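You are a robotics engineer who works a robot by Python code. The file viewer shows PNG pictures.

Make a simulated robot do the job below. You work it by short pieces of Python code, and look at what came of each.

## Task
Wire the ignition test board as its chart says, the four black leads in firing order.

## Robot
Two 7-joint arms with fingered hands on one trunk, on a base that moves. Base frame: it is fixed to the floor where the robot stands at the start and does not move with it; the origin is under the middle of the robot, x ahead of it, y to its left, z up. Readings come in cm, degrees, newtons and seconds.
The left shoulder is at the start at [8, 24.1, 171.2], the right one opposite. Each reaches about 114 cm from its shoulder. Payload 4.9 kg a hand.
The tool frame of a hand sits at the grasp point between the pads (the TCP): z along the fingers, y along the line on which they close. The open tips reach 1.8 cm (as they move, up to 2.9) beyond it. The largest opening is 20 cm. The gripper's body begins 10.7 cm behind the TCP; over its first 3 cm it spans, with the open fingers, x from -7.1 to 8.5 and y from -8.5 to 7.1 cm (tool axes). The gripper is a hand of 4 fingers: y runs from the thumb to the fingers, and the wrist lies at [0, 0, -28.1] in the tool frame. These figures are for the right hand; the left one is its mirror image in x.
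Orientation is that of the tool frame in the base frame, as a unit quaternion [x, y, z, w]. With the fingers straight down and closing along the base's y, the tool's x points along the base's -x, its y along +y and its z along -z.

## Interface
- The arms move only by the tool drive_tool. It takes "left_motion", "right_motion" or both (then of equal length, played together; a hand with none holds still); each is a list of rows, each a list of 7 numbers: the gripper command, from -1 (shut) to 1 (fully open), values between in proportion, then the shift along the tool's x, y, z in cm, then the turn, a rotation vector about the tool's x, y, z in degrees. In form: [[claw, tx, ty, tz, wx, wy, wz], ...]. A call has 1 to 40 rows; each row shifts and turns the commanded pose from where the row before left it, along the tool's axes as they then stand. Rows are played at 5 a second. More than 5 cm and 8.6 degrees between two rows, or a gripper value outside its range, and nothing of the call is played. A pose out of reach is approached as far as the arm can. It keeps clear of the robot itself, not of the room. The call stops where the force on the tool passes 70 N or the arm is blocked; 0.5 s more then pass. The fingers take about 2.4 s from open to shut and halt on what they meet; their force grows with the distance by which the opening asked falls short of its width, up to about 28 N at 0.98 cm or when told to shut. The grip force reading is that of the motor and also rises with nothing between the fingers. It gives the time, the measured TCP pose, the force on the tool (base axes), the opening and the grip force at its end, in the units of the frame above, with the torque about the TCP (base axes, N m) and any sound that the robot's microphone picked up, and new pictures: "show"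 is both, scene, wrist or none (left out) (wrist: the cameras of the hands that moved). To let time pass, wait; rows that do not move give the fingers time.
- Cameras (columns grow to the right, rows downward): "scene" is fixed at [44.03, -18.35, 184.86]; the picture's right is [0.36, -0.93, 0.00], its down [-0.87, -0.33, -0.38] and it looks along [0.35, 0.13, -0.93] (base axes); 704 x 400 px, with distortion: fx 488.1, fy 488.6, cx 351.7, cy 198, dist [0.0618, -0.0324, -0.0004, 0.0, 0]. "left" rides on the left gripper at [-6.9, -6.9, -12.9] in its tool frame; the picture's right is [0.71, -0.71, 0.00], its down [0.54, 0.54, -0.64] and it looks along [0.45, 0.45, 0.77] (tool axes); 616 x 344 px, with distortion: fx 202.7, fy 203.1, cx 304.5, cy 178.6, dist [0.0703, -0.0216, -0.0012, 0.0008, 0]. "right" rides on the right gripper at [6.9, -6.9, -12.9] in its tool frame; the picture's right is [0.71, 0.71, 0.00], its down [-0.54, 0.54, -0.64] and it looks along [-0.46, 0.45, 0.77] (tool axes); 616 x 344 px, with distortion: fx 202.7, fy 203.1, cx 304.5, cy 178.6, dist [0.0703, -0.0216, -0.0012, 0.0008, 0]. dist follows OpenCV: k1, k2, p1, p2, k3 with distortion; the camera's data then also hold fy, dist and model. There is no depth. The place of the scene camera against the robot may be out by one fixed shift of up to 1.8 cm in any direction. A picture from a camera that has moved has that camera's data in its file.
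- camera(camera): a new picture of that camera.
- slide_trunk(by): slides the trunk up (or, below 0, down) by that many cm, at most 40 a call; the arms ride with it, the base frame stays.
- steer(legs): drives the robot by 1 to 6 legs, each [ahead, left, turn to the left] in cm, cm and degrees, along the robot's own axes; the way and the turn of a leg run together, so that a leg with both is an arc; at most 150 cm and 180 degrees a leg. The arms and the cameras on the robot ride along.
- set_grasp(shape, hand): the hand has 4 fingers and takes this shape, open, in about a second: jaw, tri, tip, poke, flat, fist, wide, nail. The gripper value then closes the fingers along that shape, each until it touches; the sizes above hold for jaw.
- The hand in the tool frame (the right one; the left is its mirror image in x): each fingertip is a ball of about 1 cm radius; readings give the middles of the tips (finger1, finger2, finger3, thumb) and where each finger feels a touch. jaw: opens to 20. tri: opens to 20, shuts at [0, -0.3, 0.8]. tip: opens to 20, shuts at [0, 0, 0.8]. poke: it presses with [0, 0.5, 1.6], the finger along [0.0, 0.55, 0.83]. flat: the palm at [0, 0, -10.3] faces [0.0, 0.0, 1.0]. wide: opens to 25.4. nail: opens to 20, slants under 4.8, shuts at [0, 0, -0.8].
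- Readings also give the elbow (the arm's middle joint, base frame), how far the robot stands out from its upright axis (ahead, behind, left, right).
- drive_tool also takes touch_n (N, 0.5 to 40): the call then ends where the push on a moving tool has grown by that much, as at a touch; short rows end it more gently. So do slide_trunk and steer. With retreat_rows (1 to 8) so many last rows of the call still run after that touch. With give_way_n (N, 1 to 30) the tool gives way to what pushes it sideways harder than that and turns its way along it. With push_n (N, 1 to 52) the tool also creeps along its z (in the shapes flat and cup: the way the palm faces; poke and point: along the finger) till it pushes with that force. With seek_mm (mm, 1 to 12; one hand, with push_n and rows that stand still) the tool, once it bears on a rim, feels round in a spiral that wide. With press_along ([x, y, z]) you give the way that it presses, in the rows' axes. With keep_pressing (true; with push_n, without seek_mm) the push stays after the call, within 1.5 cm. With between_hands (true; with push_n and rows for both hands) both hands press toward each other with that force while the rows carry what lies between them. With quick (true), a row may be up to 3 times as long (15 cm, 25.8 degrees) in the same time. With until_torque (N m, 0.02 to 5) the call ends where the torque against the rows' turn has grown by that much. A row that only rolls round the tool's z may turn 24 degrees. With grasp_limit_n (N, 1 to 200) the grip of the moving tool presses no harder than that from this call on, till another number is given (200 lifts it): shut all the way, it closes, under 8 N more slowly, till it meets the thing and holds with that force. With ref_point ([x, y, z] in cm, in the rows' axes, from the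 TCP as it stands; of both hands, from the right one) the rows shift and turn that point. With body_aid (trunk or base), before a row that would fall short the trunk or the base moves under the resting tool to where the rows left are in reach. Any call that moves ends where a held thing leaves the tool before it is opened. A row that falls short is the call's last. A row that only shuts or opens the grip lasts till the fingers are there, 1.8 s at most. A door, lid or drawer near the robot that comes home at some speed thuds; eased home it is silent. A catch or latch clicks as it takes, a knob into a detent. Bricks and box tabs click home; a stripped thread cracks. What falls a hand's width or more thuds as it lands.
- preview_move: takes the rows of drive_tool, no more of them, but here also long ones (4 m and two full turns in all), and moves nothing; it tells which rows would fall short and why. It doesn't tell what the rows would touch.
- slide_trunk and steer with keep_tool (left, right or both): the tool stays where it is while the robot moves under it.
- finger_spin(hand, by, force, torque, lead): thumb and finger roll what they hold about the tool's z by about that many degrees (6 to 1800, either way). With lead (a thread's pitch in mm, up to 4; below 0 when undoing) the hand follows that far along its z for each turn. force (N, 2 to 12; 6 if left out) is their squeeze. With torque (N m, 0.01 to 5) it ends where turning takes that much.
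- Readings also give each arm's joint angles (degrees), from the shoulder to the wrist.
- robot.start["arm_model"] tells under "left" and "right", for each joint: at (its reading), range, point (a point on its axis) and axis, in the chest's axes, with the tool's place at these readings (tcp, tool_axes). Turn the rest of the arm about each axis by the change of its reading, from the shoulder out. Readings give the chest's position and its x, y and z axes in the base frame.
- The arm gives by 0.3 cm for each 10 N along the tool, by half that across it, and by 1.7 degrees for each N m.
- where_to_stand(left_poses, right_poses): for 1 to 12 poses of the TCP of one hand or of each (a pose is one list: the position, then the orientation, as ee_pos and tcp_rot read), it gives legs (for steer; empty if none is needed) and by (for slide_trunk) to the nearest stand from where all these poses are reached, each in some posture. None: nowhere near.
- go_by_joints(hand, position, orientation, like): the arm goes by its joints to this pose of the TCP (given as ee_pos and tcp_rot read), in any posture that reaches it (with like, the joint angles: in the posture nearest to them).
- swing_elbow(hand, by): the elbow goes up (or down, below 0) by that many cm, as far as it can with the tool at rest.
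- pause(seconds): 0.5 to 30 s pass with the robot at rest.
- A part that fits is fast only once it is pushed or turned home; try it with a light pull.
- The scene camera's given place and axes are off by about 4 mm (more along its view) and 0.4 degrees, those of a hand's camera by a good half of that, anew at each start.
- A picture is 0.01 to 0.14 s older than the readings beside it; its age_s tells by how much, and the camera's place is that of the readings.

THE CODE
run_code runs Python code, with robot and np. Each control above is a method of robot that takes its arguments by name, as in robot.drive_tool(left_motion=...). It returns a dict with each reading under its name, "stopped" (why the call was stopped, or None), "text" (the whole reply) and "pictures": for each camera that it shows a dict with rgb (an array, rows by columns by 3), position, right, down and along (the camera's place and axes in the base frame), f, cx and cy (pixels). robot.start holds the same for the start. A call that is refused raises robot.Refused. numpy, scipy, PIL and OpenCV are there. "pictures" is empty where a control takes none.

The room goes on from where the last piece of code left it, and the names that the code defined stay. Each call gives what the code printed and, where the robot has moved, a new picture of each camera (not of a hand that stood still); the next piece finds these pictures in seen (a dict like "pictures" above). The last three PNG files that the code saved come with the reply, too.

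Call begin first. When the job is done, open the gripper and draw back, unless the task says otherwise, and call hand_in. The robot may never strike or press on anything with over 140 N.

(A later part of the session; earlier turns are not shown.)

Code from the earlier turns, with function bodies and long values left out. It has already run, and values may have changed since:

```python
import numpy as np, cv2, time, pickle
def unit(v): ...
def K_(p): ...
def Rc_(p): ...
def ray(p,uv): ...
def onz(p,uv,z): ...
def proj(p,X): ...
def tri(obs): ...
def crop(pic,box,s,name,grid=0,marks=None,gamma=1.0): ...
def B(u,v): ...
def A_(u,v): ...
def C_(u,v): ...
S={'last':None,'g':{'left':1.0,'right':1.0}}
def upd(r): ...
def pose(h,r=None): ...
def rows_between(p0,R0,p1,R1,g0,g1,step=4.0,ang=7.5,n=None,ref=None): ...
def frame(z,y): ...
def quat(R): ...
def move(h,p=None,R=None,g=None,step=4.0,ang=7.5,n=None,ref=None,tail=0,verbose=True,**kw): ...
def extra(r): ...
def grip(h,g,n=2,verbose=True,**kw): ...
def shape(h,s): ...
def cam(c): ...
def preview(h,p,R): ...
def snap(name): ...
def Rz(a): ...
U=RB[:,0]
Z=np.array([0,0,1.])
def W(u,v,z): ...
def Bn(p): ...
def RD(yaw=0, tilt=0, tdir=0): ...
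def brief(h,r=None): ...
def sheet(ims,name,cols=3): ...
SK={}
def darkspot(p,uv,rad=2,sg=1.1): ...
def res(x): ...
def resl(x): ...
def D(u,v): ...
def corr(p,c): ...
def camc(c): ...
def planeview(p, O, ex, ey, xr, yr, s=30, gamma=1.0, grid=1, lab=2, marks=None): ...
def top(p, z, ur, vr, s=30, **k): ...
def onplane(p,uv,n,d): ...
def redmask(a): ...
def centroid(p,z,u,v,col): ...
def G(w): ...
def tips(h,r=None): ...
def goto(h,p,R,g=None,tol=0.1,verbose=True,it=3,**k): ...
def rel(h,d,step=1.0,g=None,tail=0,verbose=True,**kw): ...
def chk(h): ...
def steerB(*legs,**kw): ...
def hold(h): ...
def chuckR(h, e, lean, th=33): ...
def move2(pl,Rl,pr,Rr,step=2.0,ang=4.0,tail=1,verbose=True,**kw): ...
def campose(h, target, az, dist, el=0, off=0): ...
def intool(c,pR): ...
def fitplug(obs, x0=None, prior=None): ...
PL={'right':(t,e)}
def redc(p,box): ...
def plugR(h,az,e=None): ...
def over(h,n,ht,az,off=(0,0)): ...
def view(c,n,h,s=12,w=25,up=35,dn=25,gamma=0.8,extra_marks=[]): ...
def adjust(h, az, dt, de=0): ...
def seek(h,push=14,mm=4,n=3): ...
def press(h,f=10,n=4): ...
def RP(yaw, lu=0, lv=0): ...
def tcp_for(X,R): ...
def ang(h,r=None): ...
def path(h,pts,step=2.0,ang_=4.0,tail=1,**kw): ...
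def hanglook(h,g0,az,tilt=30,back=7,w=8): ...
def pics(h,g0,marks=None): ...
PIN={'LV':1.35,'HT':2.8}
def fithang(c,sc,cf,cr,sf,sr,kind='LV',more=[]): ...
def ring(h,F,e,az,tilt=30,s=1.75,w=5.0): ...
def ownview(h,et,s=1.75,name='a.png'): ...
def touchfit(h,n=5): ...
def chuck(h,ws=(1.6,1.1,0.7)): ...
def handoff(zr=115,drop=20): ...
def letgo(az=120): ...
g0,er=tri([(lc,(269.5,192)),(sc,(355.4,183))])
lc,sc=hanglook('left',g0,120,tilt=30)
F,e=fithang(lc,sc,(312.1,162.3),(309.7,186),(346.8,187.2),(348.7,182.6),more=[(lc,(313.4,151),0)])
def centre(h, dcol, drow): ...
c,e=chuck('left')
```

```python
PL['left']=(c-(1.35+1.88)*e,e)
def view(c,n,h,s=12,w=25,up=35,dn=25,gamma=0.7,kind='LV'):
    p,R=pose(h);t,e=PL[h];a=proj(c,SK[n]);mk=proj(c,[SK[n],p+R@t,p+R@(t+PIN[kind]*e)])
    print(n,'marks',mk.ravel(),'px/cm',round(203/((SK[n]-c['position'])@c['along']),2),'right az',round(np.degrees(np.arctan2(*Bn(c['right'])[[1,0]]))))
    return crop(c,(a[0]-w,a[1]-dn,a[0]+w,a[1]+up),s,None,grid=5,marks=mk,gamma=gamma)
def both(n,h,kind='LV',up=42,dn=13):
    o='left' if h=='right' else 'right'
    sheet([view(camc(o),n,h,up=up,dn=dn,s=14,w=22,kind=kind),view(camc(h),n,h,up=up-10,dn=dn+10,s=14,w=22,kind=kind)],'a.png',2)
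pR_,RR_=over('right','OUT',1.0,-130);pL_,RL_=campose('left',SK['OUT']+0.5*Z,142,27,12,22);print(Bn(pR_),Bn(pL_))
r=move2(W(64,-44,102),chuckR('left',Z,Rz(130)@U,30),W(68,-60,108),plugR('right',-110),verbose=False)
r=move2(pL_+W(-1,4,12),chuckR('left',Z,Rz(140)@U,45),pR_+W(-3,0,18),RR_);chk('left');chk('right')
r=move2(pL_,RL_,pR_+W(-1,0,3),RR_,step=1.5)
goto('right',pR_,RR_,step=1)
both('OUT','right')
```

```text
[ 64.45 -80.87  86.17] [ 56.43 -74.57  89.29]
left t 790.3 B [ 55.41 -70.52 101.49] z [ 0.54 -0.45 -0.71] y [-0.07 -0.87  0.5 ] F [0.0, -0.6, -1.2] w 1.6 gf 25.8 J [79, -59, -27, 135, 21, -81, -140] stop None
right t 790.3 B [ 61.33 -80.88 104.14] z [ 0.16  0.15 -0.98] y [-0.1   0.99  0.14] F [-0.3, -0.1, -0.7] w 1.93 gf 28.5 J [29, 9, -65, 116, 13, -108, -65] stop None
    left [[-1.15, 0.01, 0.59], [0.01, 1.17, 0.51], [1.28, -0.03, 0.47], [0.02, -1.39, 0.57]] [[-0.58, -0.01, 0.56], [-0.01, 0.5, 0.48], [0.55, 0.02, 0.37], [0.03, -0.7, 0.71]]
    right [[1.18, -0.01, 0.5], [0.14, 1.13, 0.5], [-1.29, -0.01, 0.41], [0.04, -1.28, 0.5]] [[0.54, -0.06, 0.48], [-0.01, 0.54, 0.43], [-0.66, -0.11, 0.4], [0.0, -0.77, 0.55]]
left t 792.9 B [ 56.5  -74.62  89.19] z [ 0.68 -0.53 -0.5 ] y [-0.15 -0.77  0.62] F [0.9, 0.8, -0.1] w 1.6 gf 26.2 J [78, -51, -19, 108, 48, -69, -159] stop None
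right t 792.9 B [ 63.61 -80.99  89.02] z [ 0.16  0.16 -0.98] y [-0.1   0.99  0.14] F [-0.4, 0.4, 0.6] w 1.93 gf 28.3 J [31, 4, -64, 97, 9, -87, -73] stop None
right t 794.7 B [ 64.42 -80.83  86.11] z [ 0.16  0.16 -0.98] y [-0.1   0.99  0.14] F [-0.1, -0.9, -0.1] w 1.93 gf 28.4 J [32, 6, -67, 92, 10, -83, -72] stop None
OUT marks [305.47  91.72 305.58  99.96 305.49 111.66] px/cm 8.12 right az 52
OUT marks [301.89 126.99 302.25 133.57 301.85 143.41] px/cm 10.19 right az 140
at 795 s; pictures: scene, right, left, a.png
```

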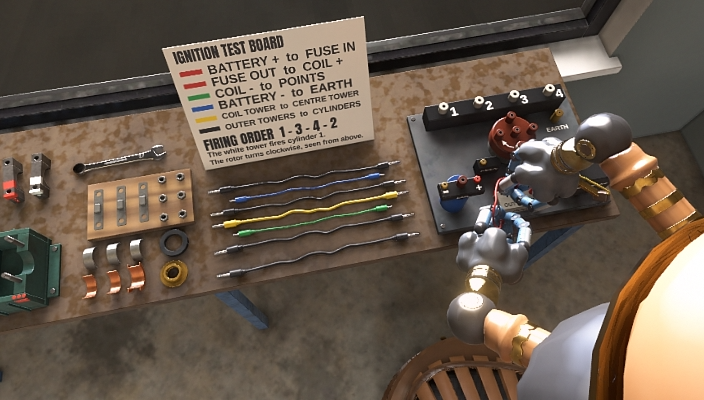

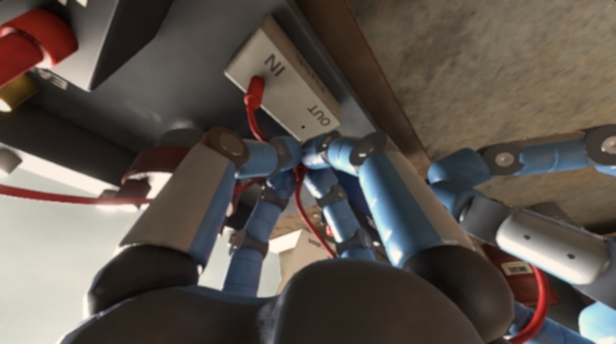

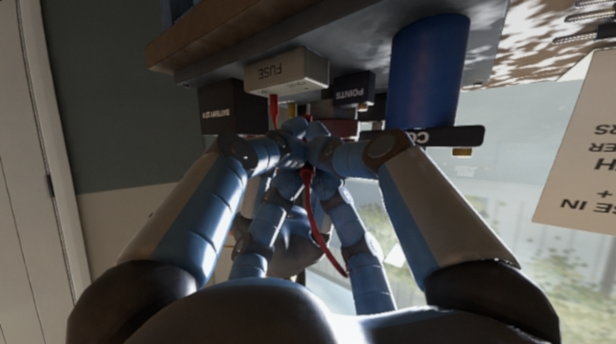

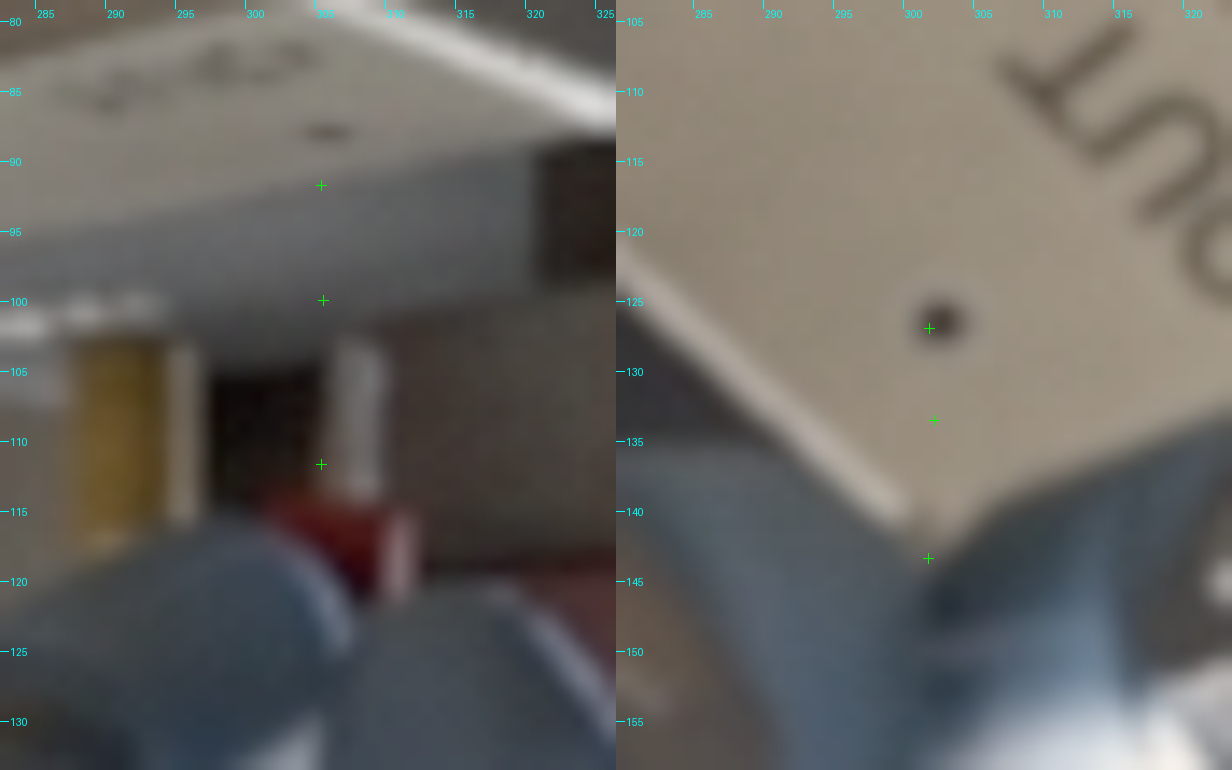

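```python
adjust('right',52,0.23,0.085);adjust('right',140,-0.17,0)
pR_,RR_=over('right','OUT',-0.1,-130)
goto('right',pR_,RR_,step=0.6)
both('OUT','right')
```

```text
right t 796.4 B [ 64.32 -80.66  85.06] z [ 0.1   0.08 -0.99] y [-0.09  0.99  0.07] F [0.2, -0.2, 0.4] w 1.93 gf 27.7 J [26, 12, -68, 88, 12, -85, -65] stop None
OUT marks [305.38  91.72 304.96  90.6  304.95 102.53] px/cm 8.12 right az 52
OUT marks [300.83 137.78 301.44 136.61 300.97 145.55] px/cm 10.45 right az 140
at 796 s; pictures: scene, right, a.png
```

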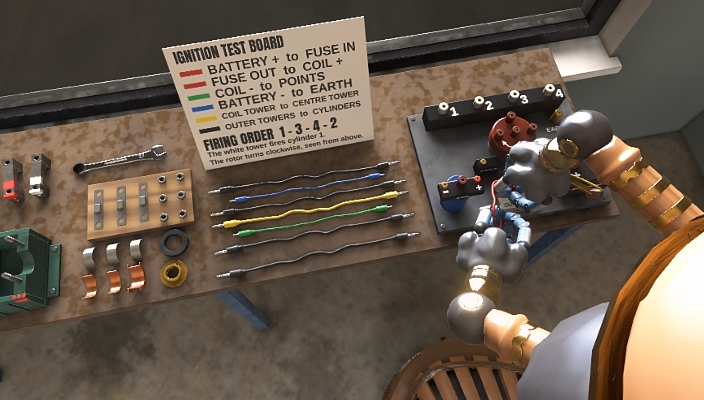

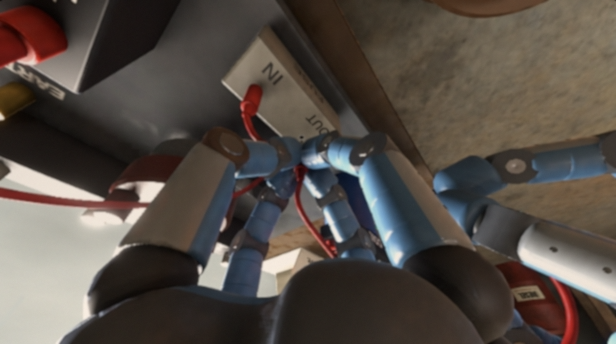

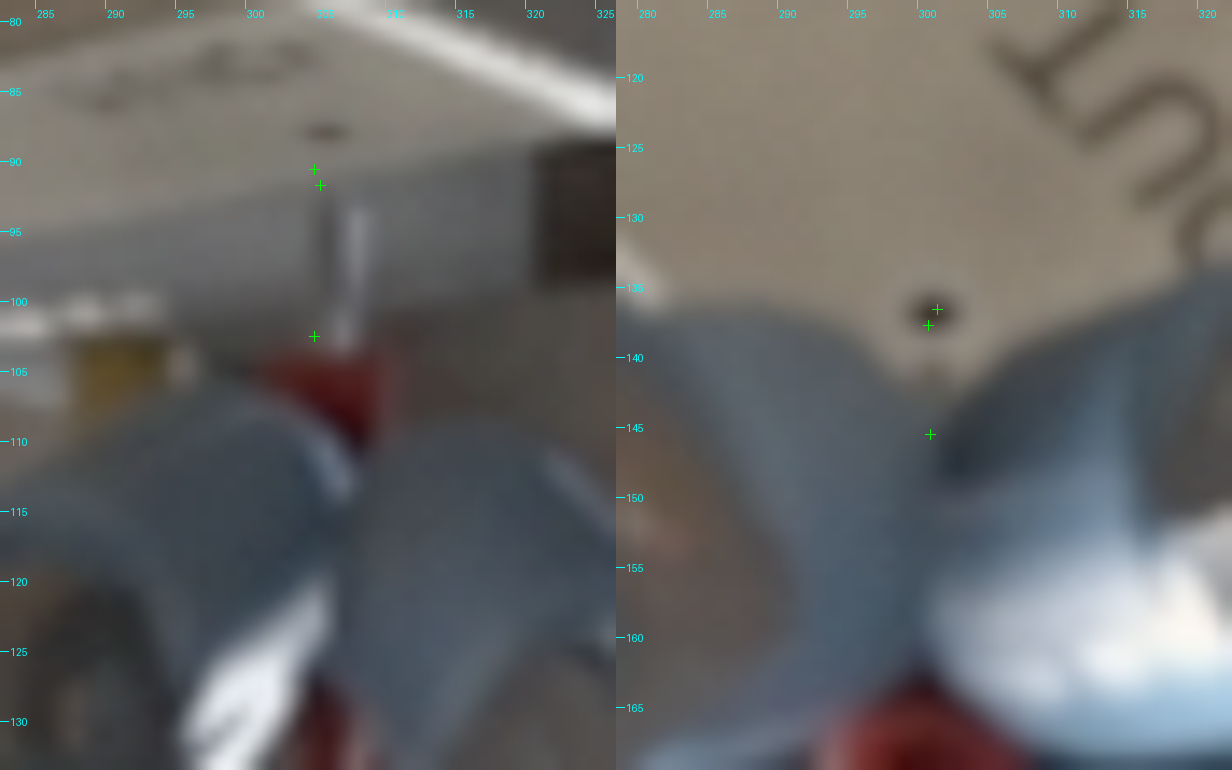

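```python
import inspect
names='ray onz onplane proj tri crop sheet top planeview corr cam camc pose tips brief chk hold ang extra move move2 goto rel path grip shape preview steerB G RD RP Rz tcp_for chuckR campose hanglook pics fithang ring ownview centre chuck touchfit fitplug intool handoff letgo plugR over adjust view both seek press'.split()
rel('right',-0.13*(Rz(52)@U),0.2,tail=2)
r=rel('right',-1.8*Z,0.1,touch_n=2.5);extra(r)
both('OUT','right')
```

```text
right t 797.1 B [ 64.36 -80.87  85.18] z [ 0.1   0.08 -0.99] y [-0.09  0.99  0.08] F [-0.5, -0.7, 0.6] w 1.93 gf 27.6 J [26, 12, -68, 88, 12, -85, -65] stop None
    [[1.18, -0.01, 0.5], [0.14, 1.13, 0.5], [-1.29, -0.01, 0.41], [0.04, -1.28, 0.5]] [[0.5, -0.1, 0.43], [0.0, 0.49, 0.34], [-0.66, -0.08, 0.44], [0.09, -0.67, 0.54]]
right t 799.4 B [ 64.26 -80.91  84.49] z [ 0.1   0.08 -0.99] y [-0.09  0.99  0.07] F [0.1, -0.3, 2.0] w 1.93 gf 28.0 J [26, 11, -68, 87, 12, -84, -66] stop stopped in row 9 (right hand): the force on the tool changed by as much as was asked; the commanded pose now lies on the row's line, as far along as the tool got
    [[1.18, -0.01, 0.5], [0.14, 1.13, 0.5], [-1.29, -0.01, 0.41], [0.04, -1.28, 0.5]] [[0.51, -0.12, 0.49], [-0.01, 0.53, 0.39], [-0.65, -0.09, 0.42], [-0.04, -0.66, 0.48]]
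   >> stopped in row 9 (right hand): the force on the tool changed by as much as was asked; the commanded pose now lies on the row's line, as far along as the tool got
OUT marks [305.39  91.72 303.1   85.69 303.11  97.71] px/cm 8.12 right az 52
OUT marks [301.31 142.21 300.89 135.35 300.38 144.3 ] px/cm 10.65 right az 140
at 799 s; pictures: scene, right, a.png
```

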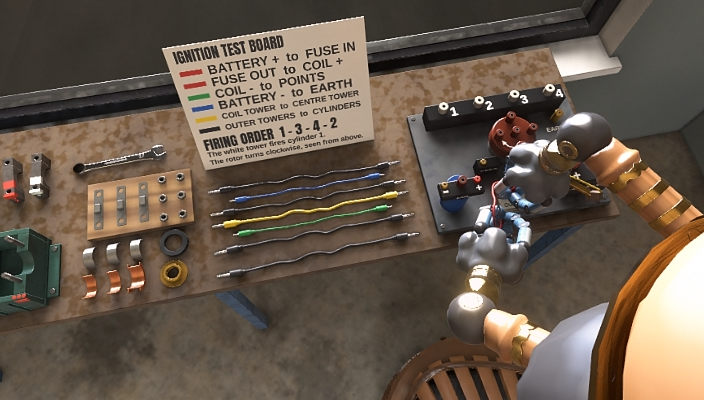

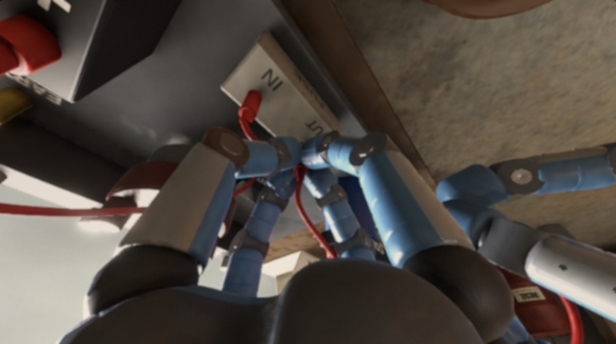

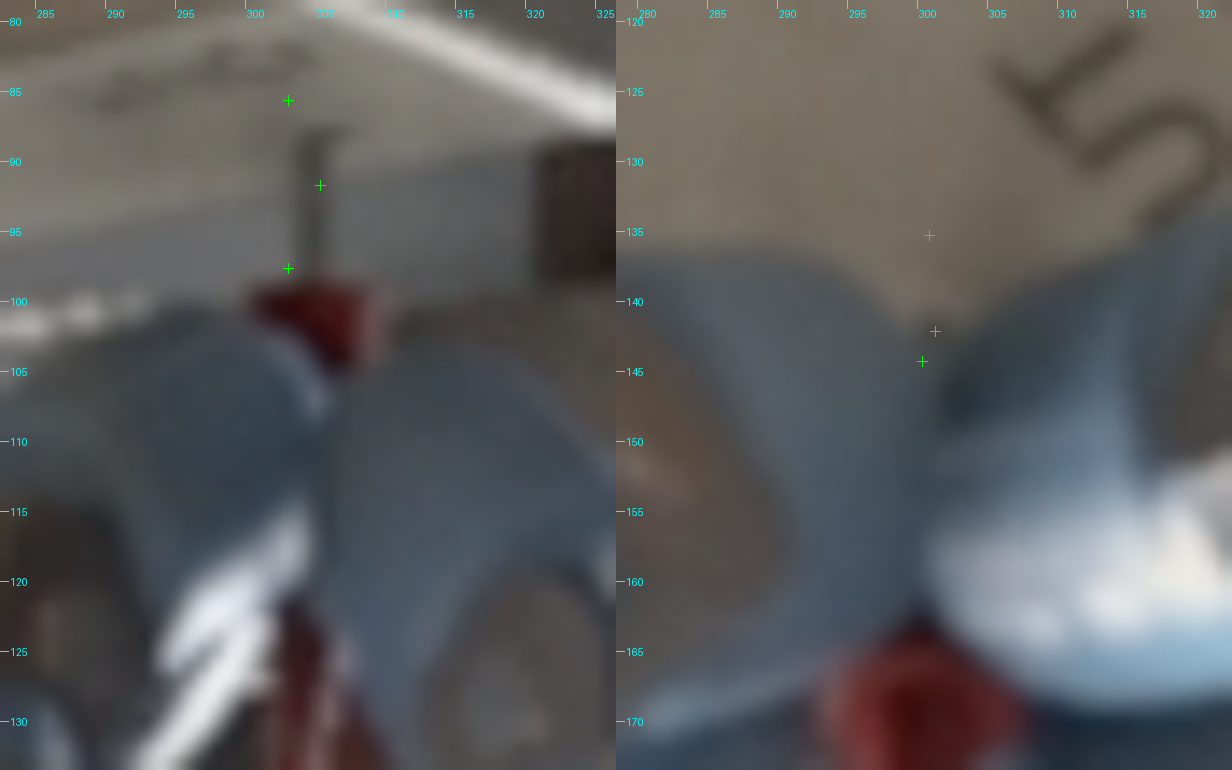

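```python
r=press('right',8,n=6)
both('OUT','right')
```

```text
right t 800.8 B [ 64.35 -80.88  84.03] z [ 0.1   0.08 -0.99] y [-0.09  0.99  0.07] F [0.3, 1.5, 5.7] w 1.94 gf 27.8 J [26, 11, -68, 87, 12, -84, -66] stop None
   went [ 0.09  0.03 -0.46] [[0.5, -0.14, 0.51], [0.04, 0.57, 0.41], [-0.73, -0.15, 0.38], [-0.05, -0.77, 0.5]]
OUT marks [305.41  91.74 303.86  81.69 303.83  93.78] px/cm 8.12 right az 52
OUT marks [299.64 145.1  298.91 135.92 298.31 144.86] px/cm 10.83 right az 140
at 801 s; pictures: scene, right, a.png
```

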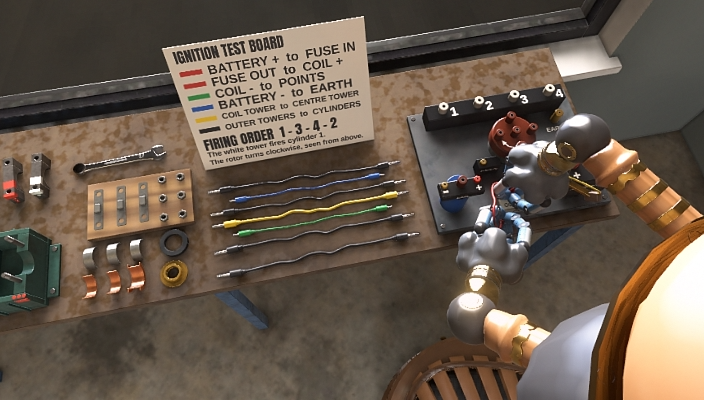

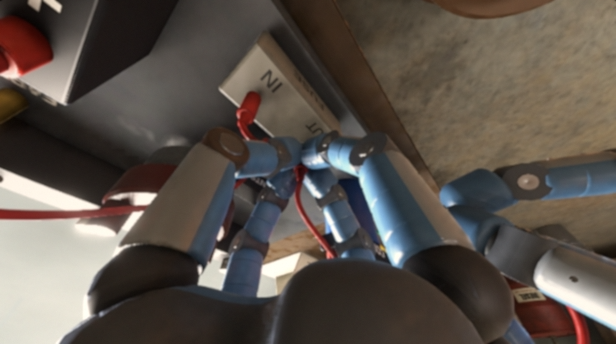

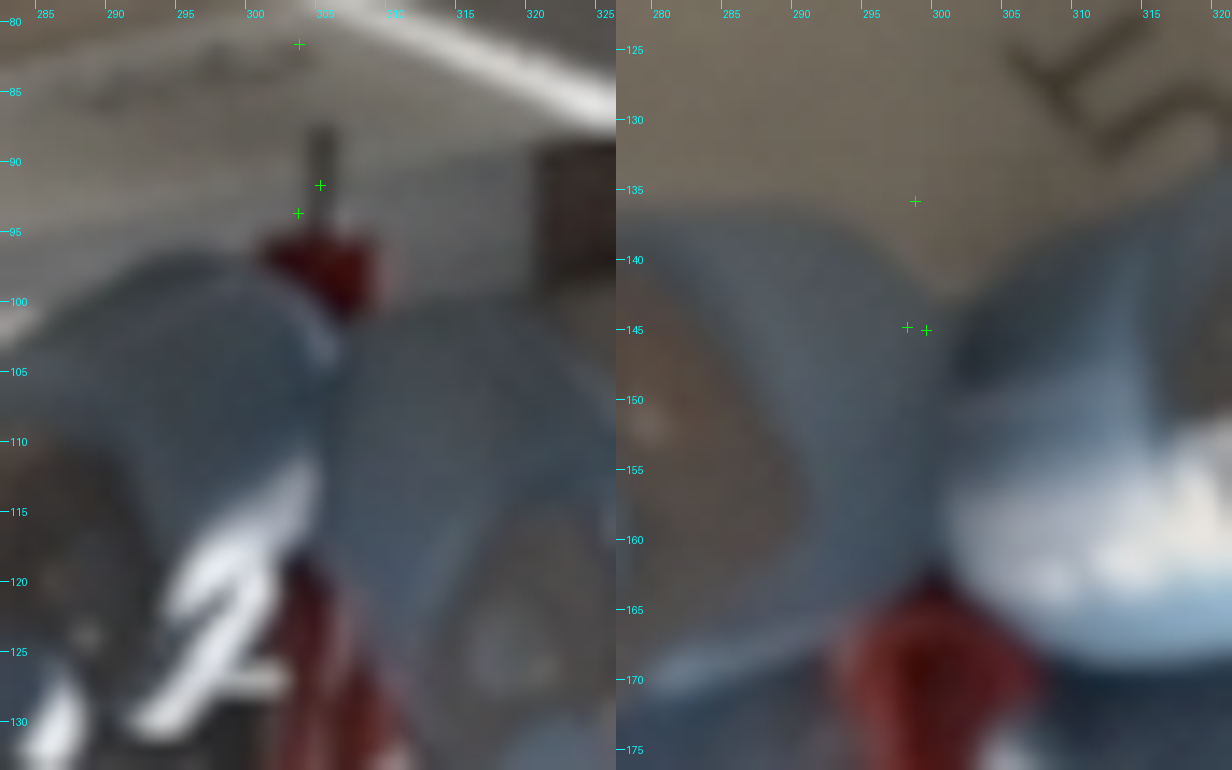

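```python
r=press('right',18,n=10)
both('OUT','right')
```

```text
right t 803.0 B [ 64.37 -80.74  83.08] z [ 0.11  0.08 -0.99] y [-0.09  0.99  0.07] F [-0.8, 1.8, 17.0] w 1.91 gf 27.5 J [25, 12, -68, 85, 12, -82, -65] stop None
   >> heard: snap
   went [ 0.02  0.14 -0.95] [[0.49, -0.09, 0.51], [-0.04, 0.44, 0.36], [-0.73, -0.1, 0.41], [-0.12, -0.7, 0.53]]
OUT marks [305.5   91.61 304.98  72.69 304.95  85.04] px/cm 8.11 right az 52
OUT marks [300.49 150.86 300.92 136.06 300.39 144.98] px/cm 11.22 right az 140
at 803 s; pictures: scene, right, a.png
```

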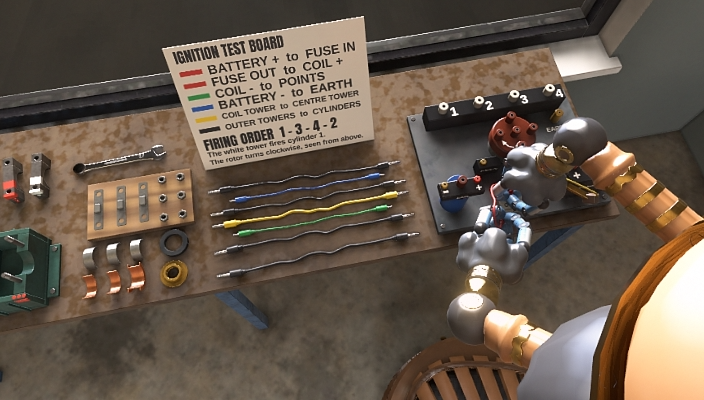

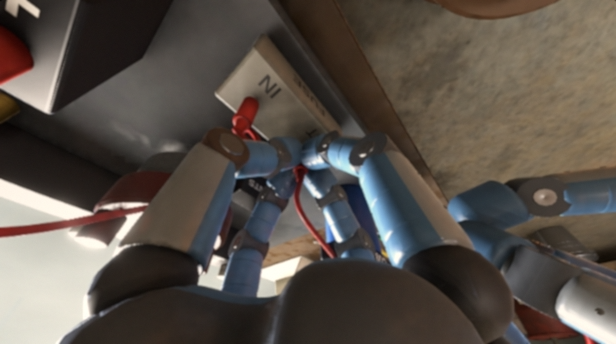

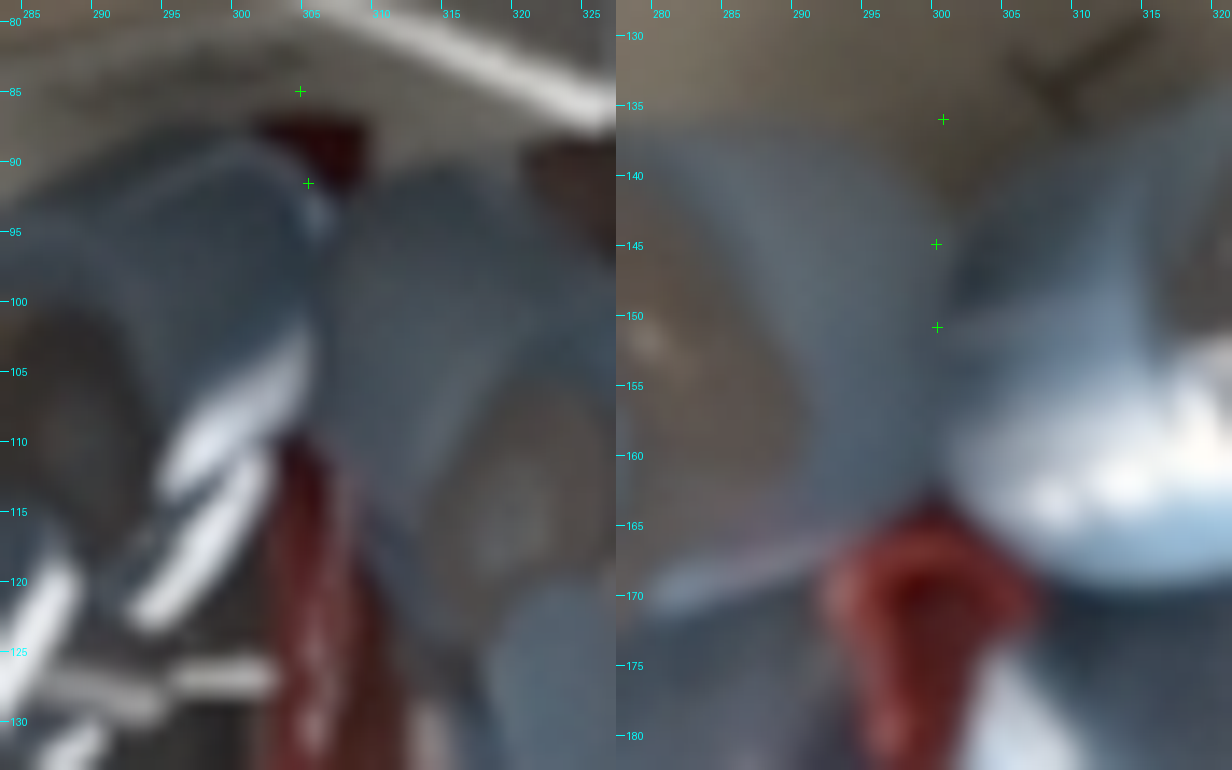

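```python
def force(h):
    r=upd(robot.pause(seconds=0.5));k=[x for x in r if x.startswith(h) and 'force' in x and 'grip' not in x];return np.array(r[k[0]],float)
def unload(h):
    for i in range(6):
        f=force(h)
        if f[2]<2.5:break
        rel(h,Z*min(0.5,0.035*f[2]),0.25,tail=2,verbose=False)
    print('force',f)
def release(h,w=3.0,up=3.5):
    unload(h);grip(h,G(w),n=3,verbose=False);r=rel(h,Z*up,0.7,tail=1);extra(r)
print([x for x in S['last'] if 'force' in x])
release('right')
both('OUT','right')
```

```text
['left_wrist_force', 'left_mean force', 'left_grip_force', 'right_wrist_force', 'right_mean force', 'right_grip_force']
force [1.6 4.2 1. ]
right t 809.0 B [ 64.22 -80.87  86.7 ] z [ 0.1   0.08 -0.99] y [-0.09  0.99  0.07] F [0.1, 0.1, -0.8] w 3.07 gf 0.1 J [26, 11, -67, 91, 12, -87, -66] stop None
    [[2.59, -0.02, 0.86], [-0.06, 2.41, 0.69], [-2.53, 0.01, 0.76], [0.06, -2.51, 0.72]] None
OUT marks [305.48  91.66 303.12 105.04 303.14 116.59] px/cm 8.13 right az 52
OUT marks [301.88 129.43 301.45 136.14 300.94 145.11] px/cm 9.83 right az 140
at 809 s; pictures: scene, right, a.png
```

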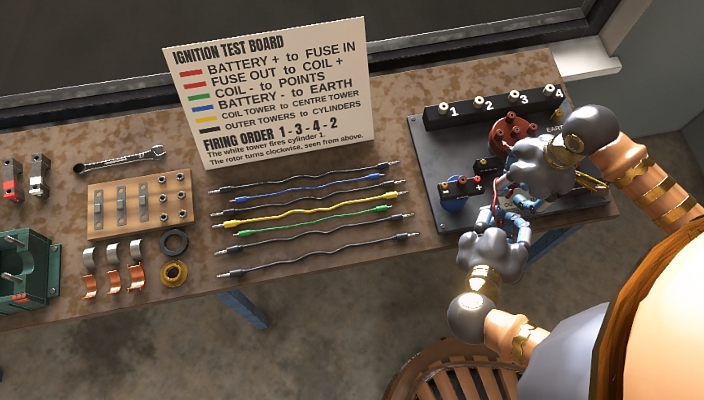

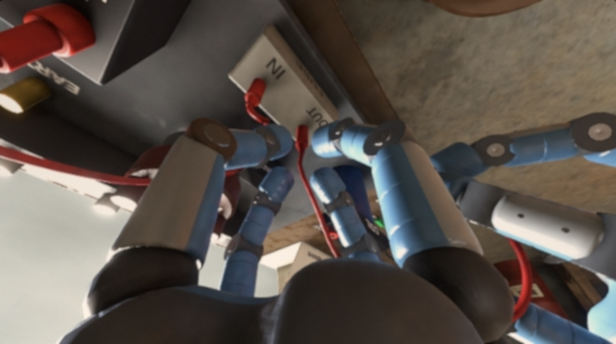

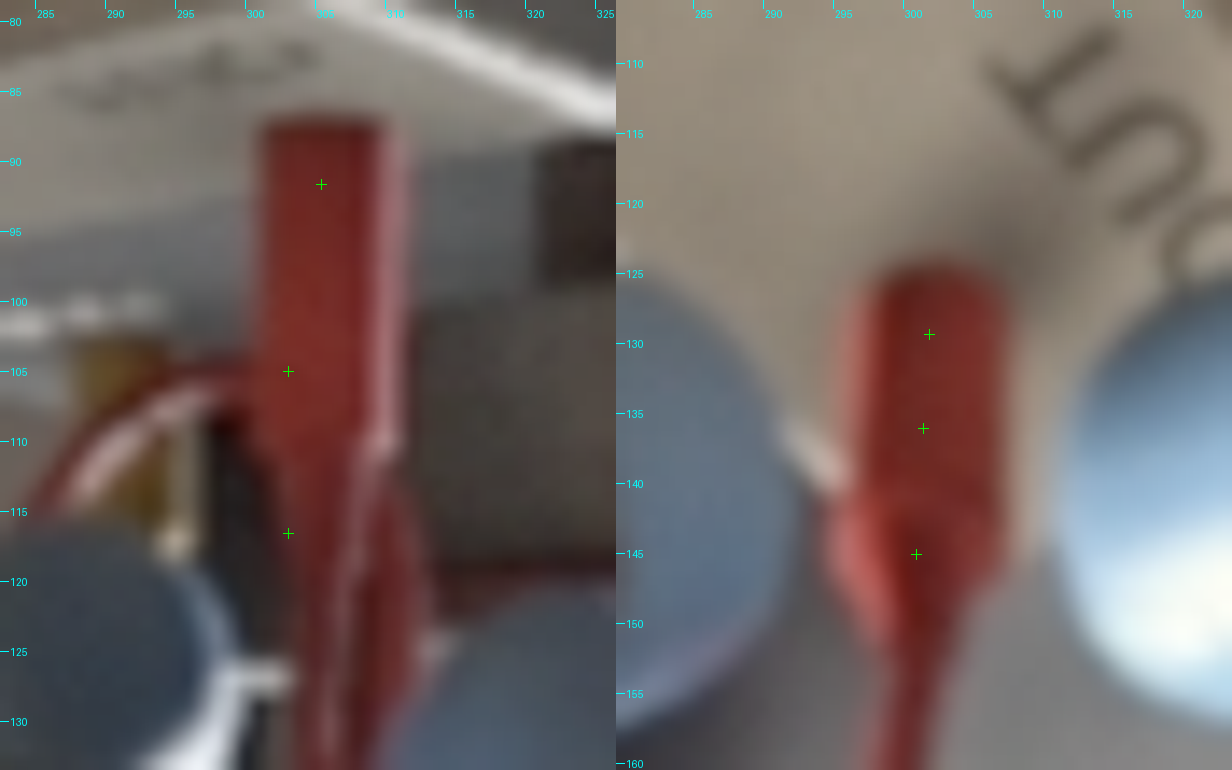

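```python
grip('right',G(6),n=2,verbose=False)
r=rel('right',W(-2,-3,12),1.5,tail=1);extra(r)
for az in (150,170,185):
    p,R=over('left','C+',1.0,az);print(az,Bn(p));preview('left',p,R)
for az in (-90,-110):
    p,R=campose('right',SK['C+'],az,28,14,22);print(az,Bn(p));preview('right',p,R)
brief('left')
c=camc('left');crop(c,(100,0,516,344),3,'a.png')
```

```text
right t 812.8 B [ 62.2  -83.89  98.71] z [ 0.1   0.08 -0.99] y [-0.09  0.99  0.07] F [0.1, 0.4, 0.3] w 5.94 gf 0.0 J [31, 9, -65, 109, 11, -105, -69] stop None
    [[4.01, -0.03, 0.74], [-0.02, 3.93, 0.8], [-3.98, 0.01, 0.8], [-0.03, -4.0, 0.74]] None
150 [ 66.95 -72.88  93.57]
every row is in reach
left fingertips at the last pose, as now bent (base frame): [[94.5, -27.9, 92.8], [96.0, -27.8, 93.3], [96.0, -26.1, 93.4], [94.3, -26.0, 92.7]]
170 [ 66.96 -72.91  93.57]
every row is in reach
left fingertips at the last pose, as now bent (base frame): [[94.9, -28.1, 92.8], [96.2, -27.4, 93.3], [95.7, -25.9, 93.4], [94.0, -26.4, 92.7]]
185 [ 66.97 -72.94  93.57]
left hand would fall short: row 3, 4 (row 3: the arm would meet the other arm; short by 0.3 cm and 2.0 degrees; another posture of the arm reaches the last pose; with body_aid the robot looks for a place from which the rows are in reach)
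left fingertips at the last pose, as now bent (base frame): [[95.2, -28.1, 92.8], [96.3, -27.2, 93.3], [95.4, -25.8, 93.4], [93.9, -26.7, 92.7]]
-90 [ 67.05 -83.94  97.03]
every row is in reach
right fingertips at the last pose, as now bent (base frame): [[99.2, -38.5, 94.1], [97.7, -35.9, 98.8], [102.4, -32.9, 98.9], [104.0, -35.5, 94.1]]
-110 [ 63.27 -83.27  97.03]
every row is in reach
right fingertips at the last pose, as now bent (base frame): [[95.0, -39.0, 94.1], [94.4, -36.1, 98.8], [99.9, -35.0, 98.9], [100.5, -37.9, 94.1]]
left t 812.8 B [ 56.57 -74.62  89.21] z [ 0.68 -0.54 -0.5 ] y [-0.16 -0.77  0.62] F [0.3, 0.0, 0.1] w 1.6 gf 26.4 J [78, -52, -19, 108, 48, -69, -159] stop None
at 813 s; pictures: scene, right, a.png
```

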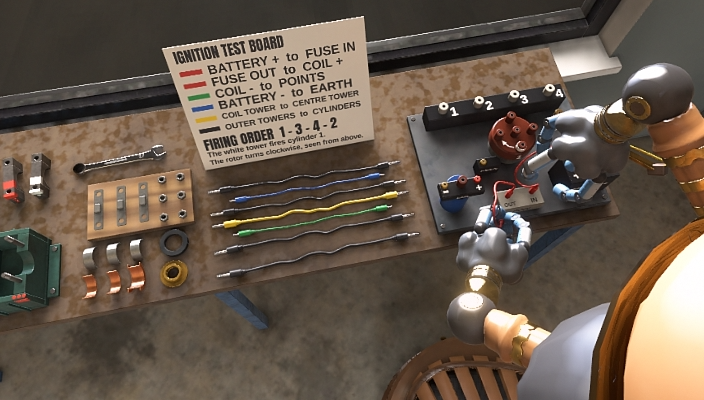

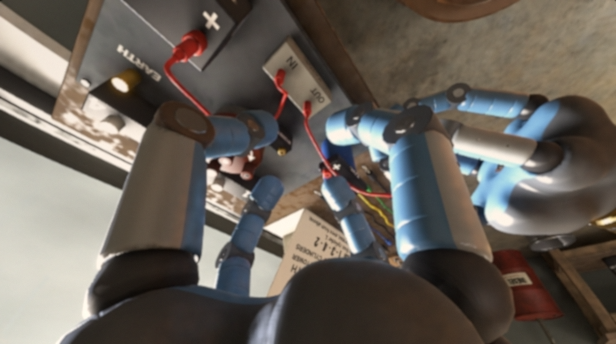

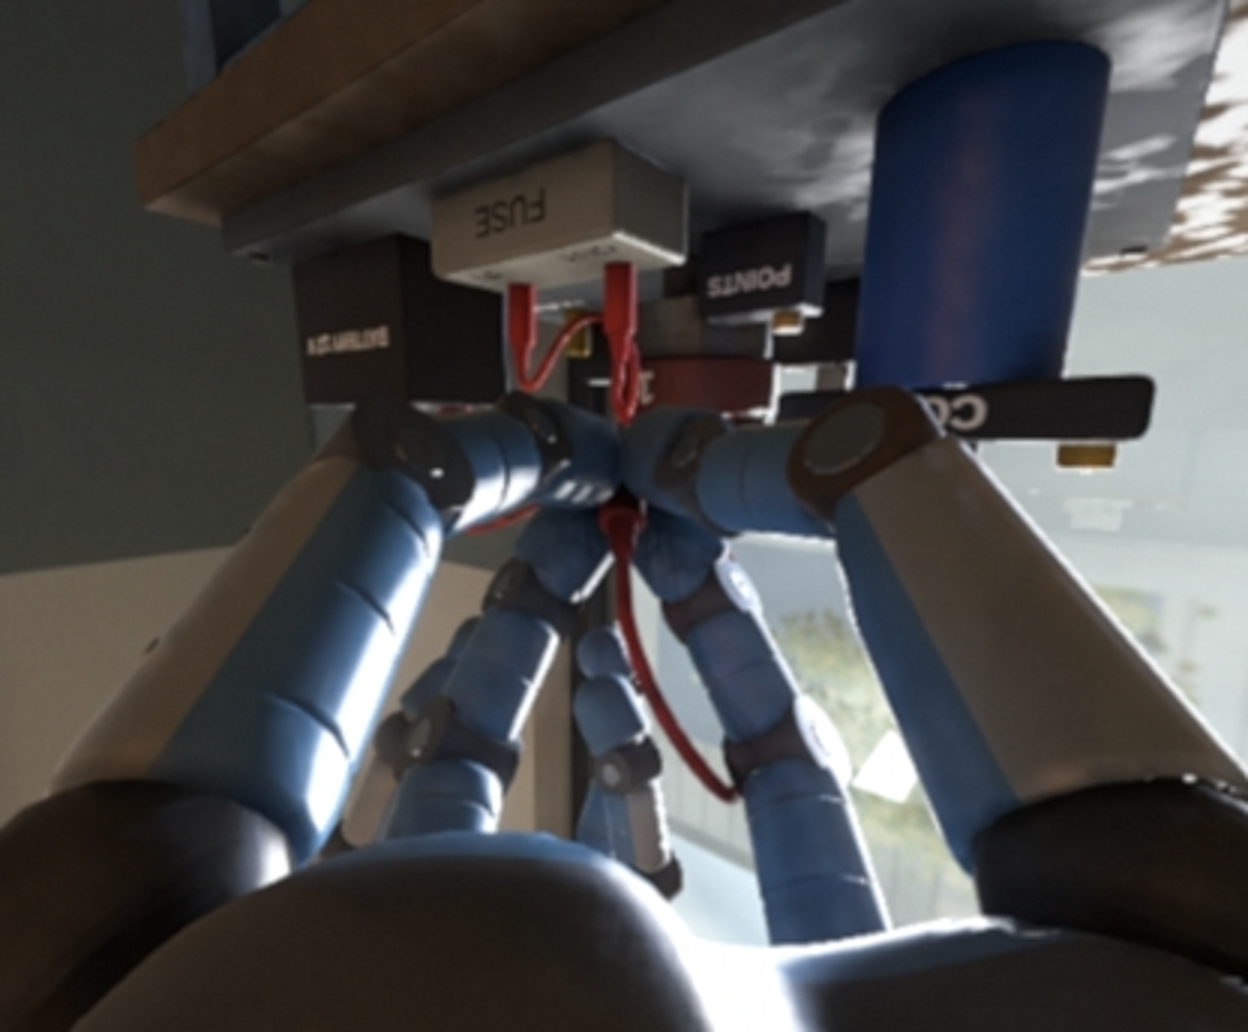

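```python
p,R=campose('right',SK['C+'],-95,30,17,22);print(Bn(p))
r=move('right',p+3*Z,R,g=G(2),step=2,ang=5,verbose=False);goto('right',p,R,it=1)
pl,Rl=pose('left');p,R=over('left','C+',1.5,170)
r=path('left',[(pl+W(1,0,7),Rl),(p+3*Z,R)])
goto('left',p,R,it=2,step=1)
both('C+','left')
```

```text
[ 65.96 -85.36  98.18]
right t 816.7 B [ 65.93 -85.39  98.19] z [ 0.07  0.82 -0.57] y [-0.67  0.46  0.58] F [0.6, -0.5, 0.3] w 1.96 gf 0.1 J [46, 10, -56, 89, 63, -90, -129] stop None
left t 820.7 B [ 67.   -72.85  97.05] z [ 0.28 -0.04 -0.96] y [ 0.55 -0.81  0.19] F [0.1, 0.6, 0.6] w 1.6 gf 26.2 J [95, -62, -58, 116, -38, -65, -90] stop None
left t 822.4 B [ 66.98 -72.91  94.12] z [ 0.28 -0.05 -0.96] y [ 0.54 -0.81  0.2 ] F [0.7, 0.4, -0.6] w 1.6 gf 26.3 J [91, -53, -59, 113, -34, -68, -83] stop None
C+ marks [303.09  94.76 302.86 106.42 302.96 116.47] px/cm 7.12 right az 175
C+ marks [305.03 123.79 305.04 136.   305.22 147.19] px/cm 10.55 right az 80
at 822 s; pictures: scene, right, left, a.png
```

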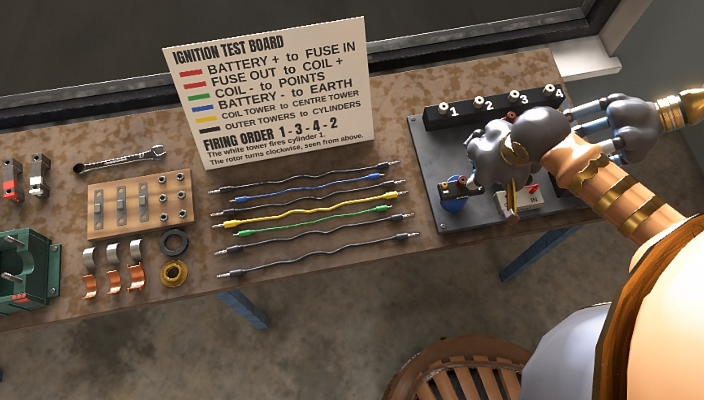

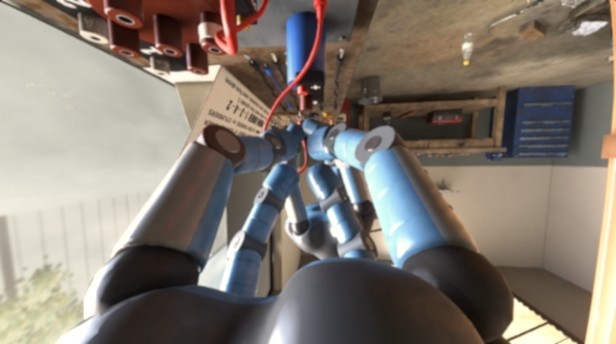

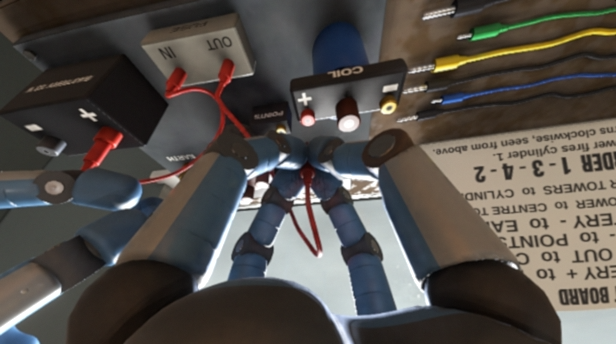

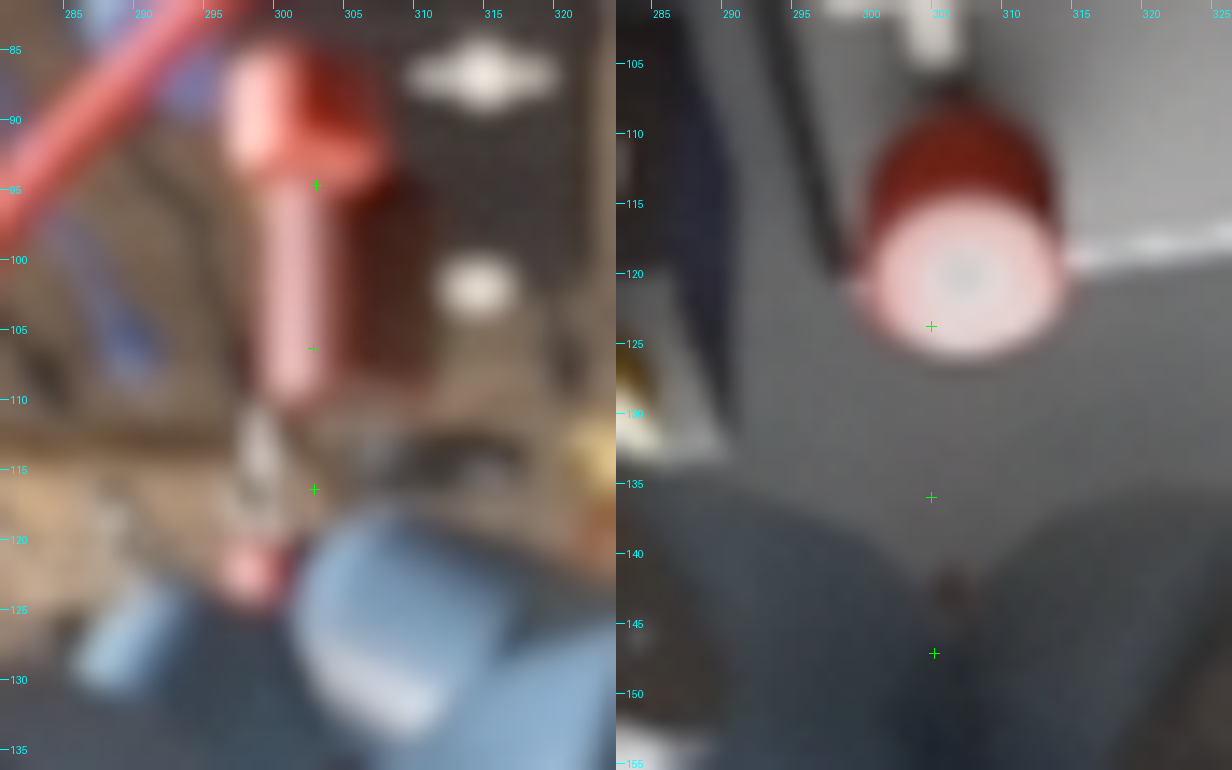

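```python
rel('left',0.43*(Rz(175)@U)+0.06*(Rz(80)@U)-1.7*Z,0.5,tail=3)
both('C+','left',up=32,dn=18)
```

```text
left t 824.0 B [ 66.5  -73.06  92.42] z [ 0.28 -0.05 -0.96] y [ 0.54 -0.81  0.2 ] F [-0.3, 0.0, -0.3] w 1.6 gf 26.4 J [88, -50, -59, 111, -32, -68, -79] stop None
    [[-1.15, 0.01, 0.59], [0.0, 1.08, 0.47], [1.15, -0.04, 0.48], [0.02, -1.39, 0.57]] [[-0.6, -0.09, 0.5], [0.04, 0.47, 0.39], [0.55, -0.01, 0.39], [-0.02, -0.62, 0.69]]
C+ marks [303.19  94.8  306.26  93.14 306.34 103.44] px/cm 7.12 right az 175
C+ marks [306.03 138.84 303.39 134.33 303.47 145.56] px/cm 10.97 right az 80
at 824 s; pictures: scene, left, a.png
```

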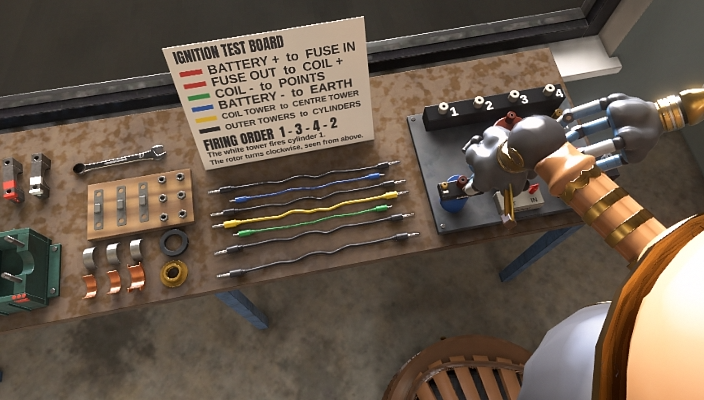

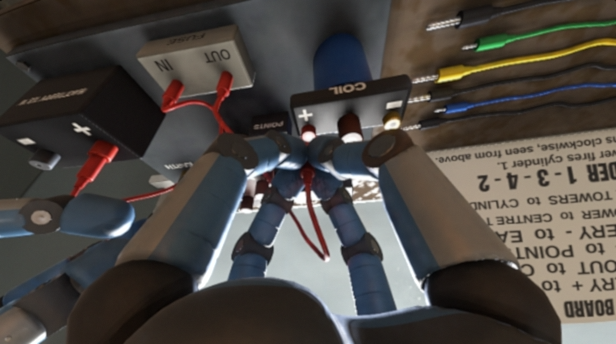

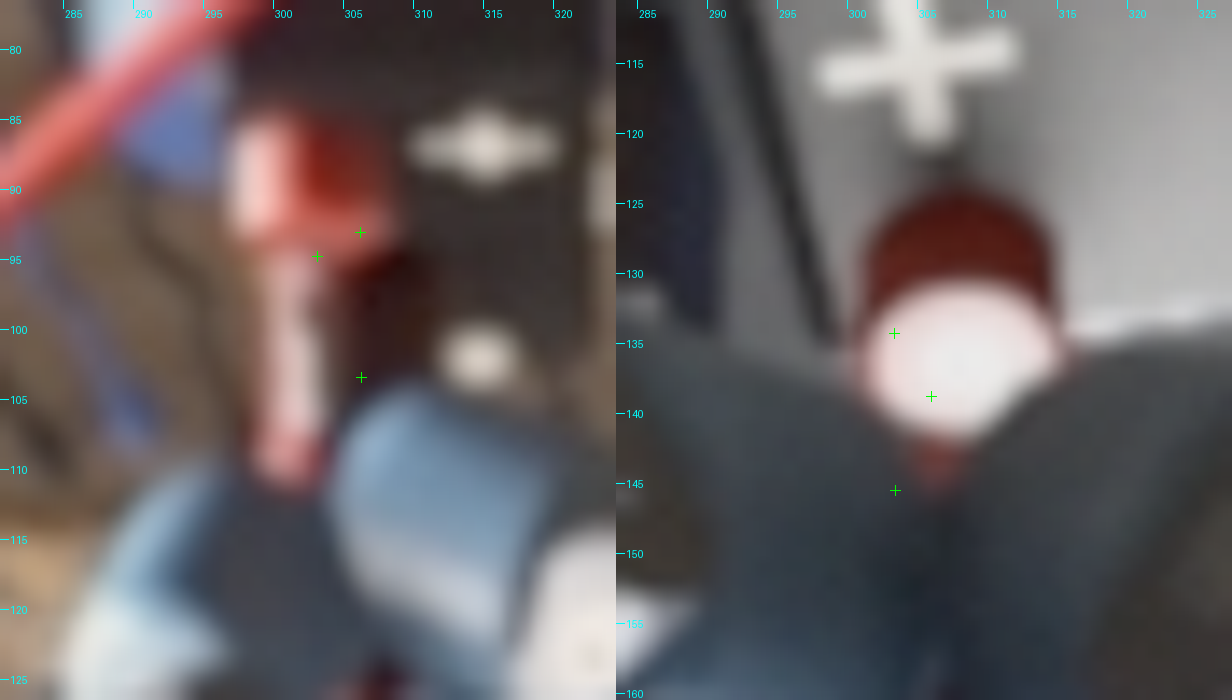

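```python
rel('left',0.15*(Rz(80)@U),0.5,tail=3,verbose=False)
r=rel('left',-1.8*Z,0.1,touch_n=2.5);extra(r)
r=press('left',8,n=6)
both('C+','left',up=32,dn=18)
```

```text
left t 827.6 B [ 66.55 -72.75  91.57] z [ 0.28 -0.04 -0.96] y [ 0.54 -0.82  0.2 ] F [-1.1, -0.6, -1.4] w 1.6 gf 25.9 J [88, -49, -58, 110, -31, -67, -79] stop stopped in row 11 (left hand): the force on the tool changed by as much as was asked; the commanded pose now lies on the row's line, as far along as the tool got
    [[-1.15, 0.01, 0.59], [0.0, 1.08, 0.47], [1.15, -0.04, 0.48], [0.02, -1.39, 0.57]] [[-0.65, 0.0, 0.61], [0.05, 0.53, 0.4], [0.59, -0.03, 0.45], [-0.02, -0.71, 0.77]]
   >> stopped in row 11 (left hand): the force on the tool changed by as much as was asked; the commanded pose now lies on the row's line, as far along as the tool got
left t 829.0 B [ 66.54 -72.76  91.45] z [ 0.28 -0.05 -0.96] y [ 0.54 -0.81  0.2 ] F [-0.2, 0.0, 6.6] w 1.6 gf 26.8 J [88, -49, -58, 110, -31, -67, -79] stop None
   went [-0.01 -0.02 -0.12] [[-0.5, 0.03, 0.57], [-0.04, 0.49, 0.36], [0.6, 0.04, 0.39], [0.06, -0.68, 0.68]]
C+ marks [303.1   94.84 305.98  86.47 306.08  96.78] px/cm 7.11 right az 175
C+ marks [304.08 149.19 304.69 136.63 304.83 147.91] px/cm 11.26 right az 80
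at 829 s; pictures: scene, left, a.png
```

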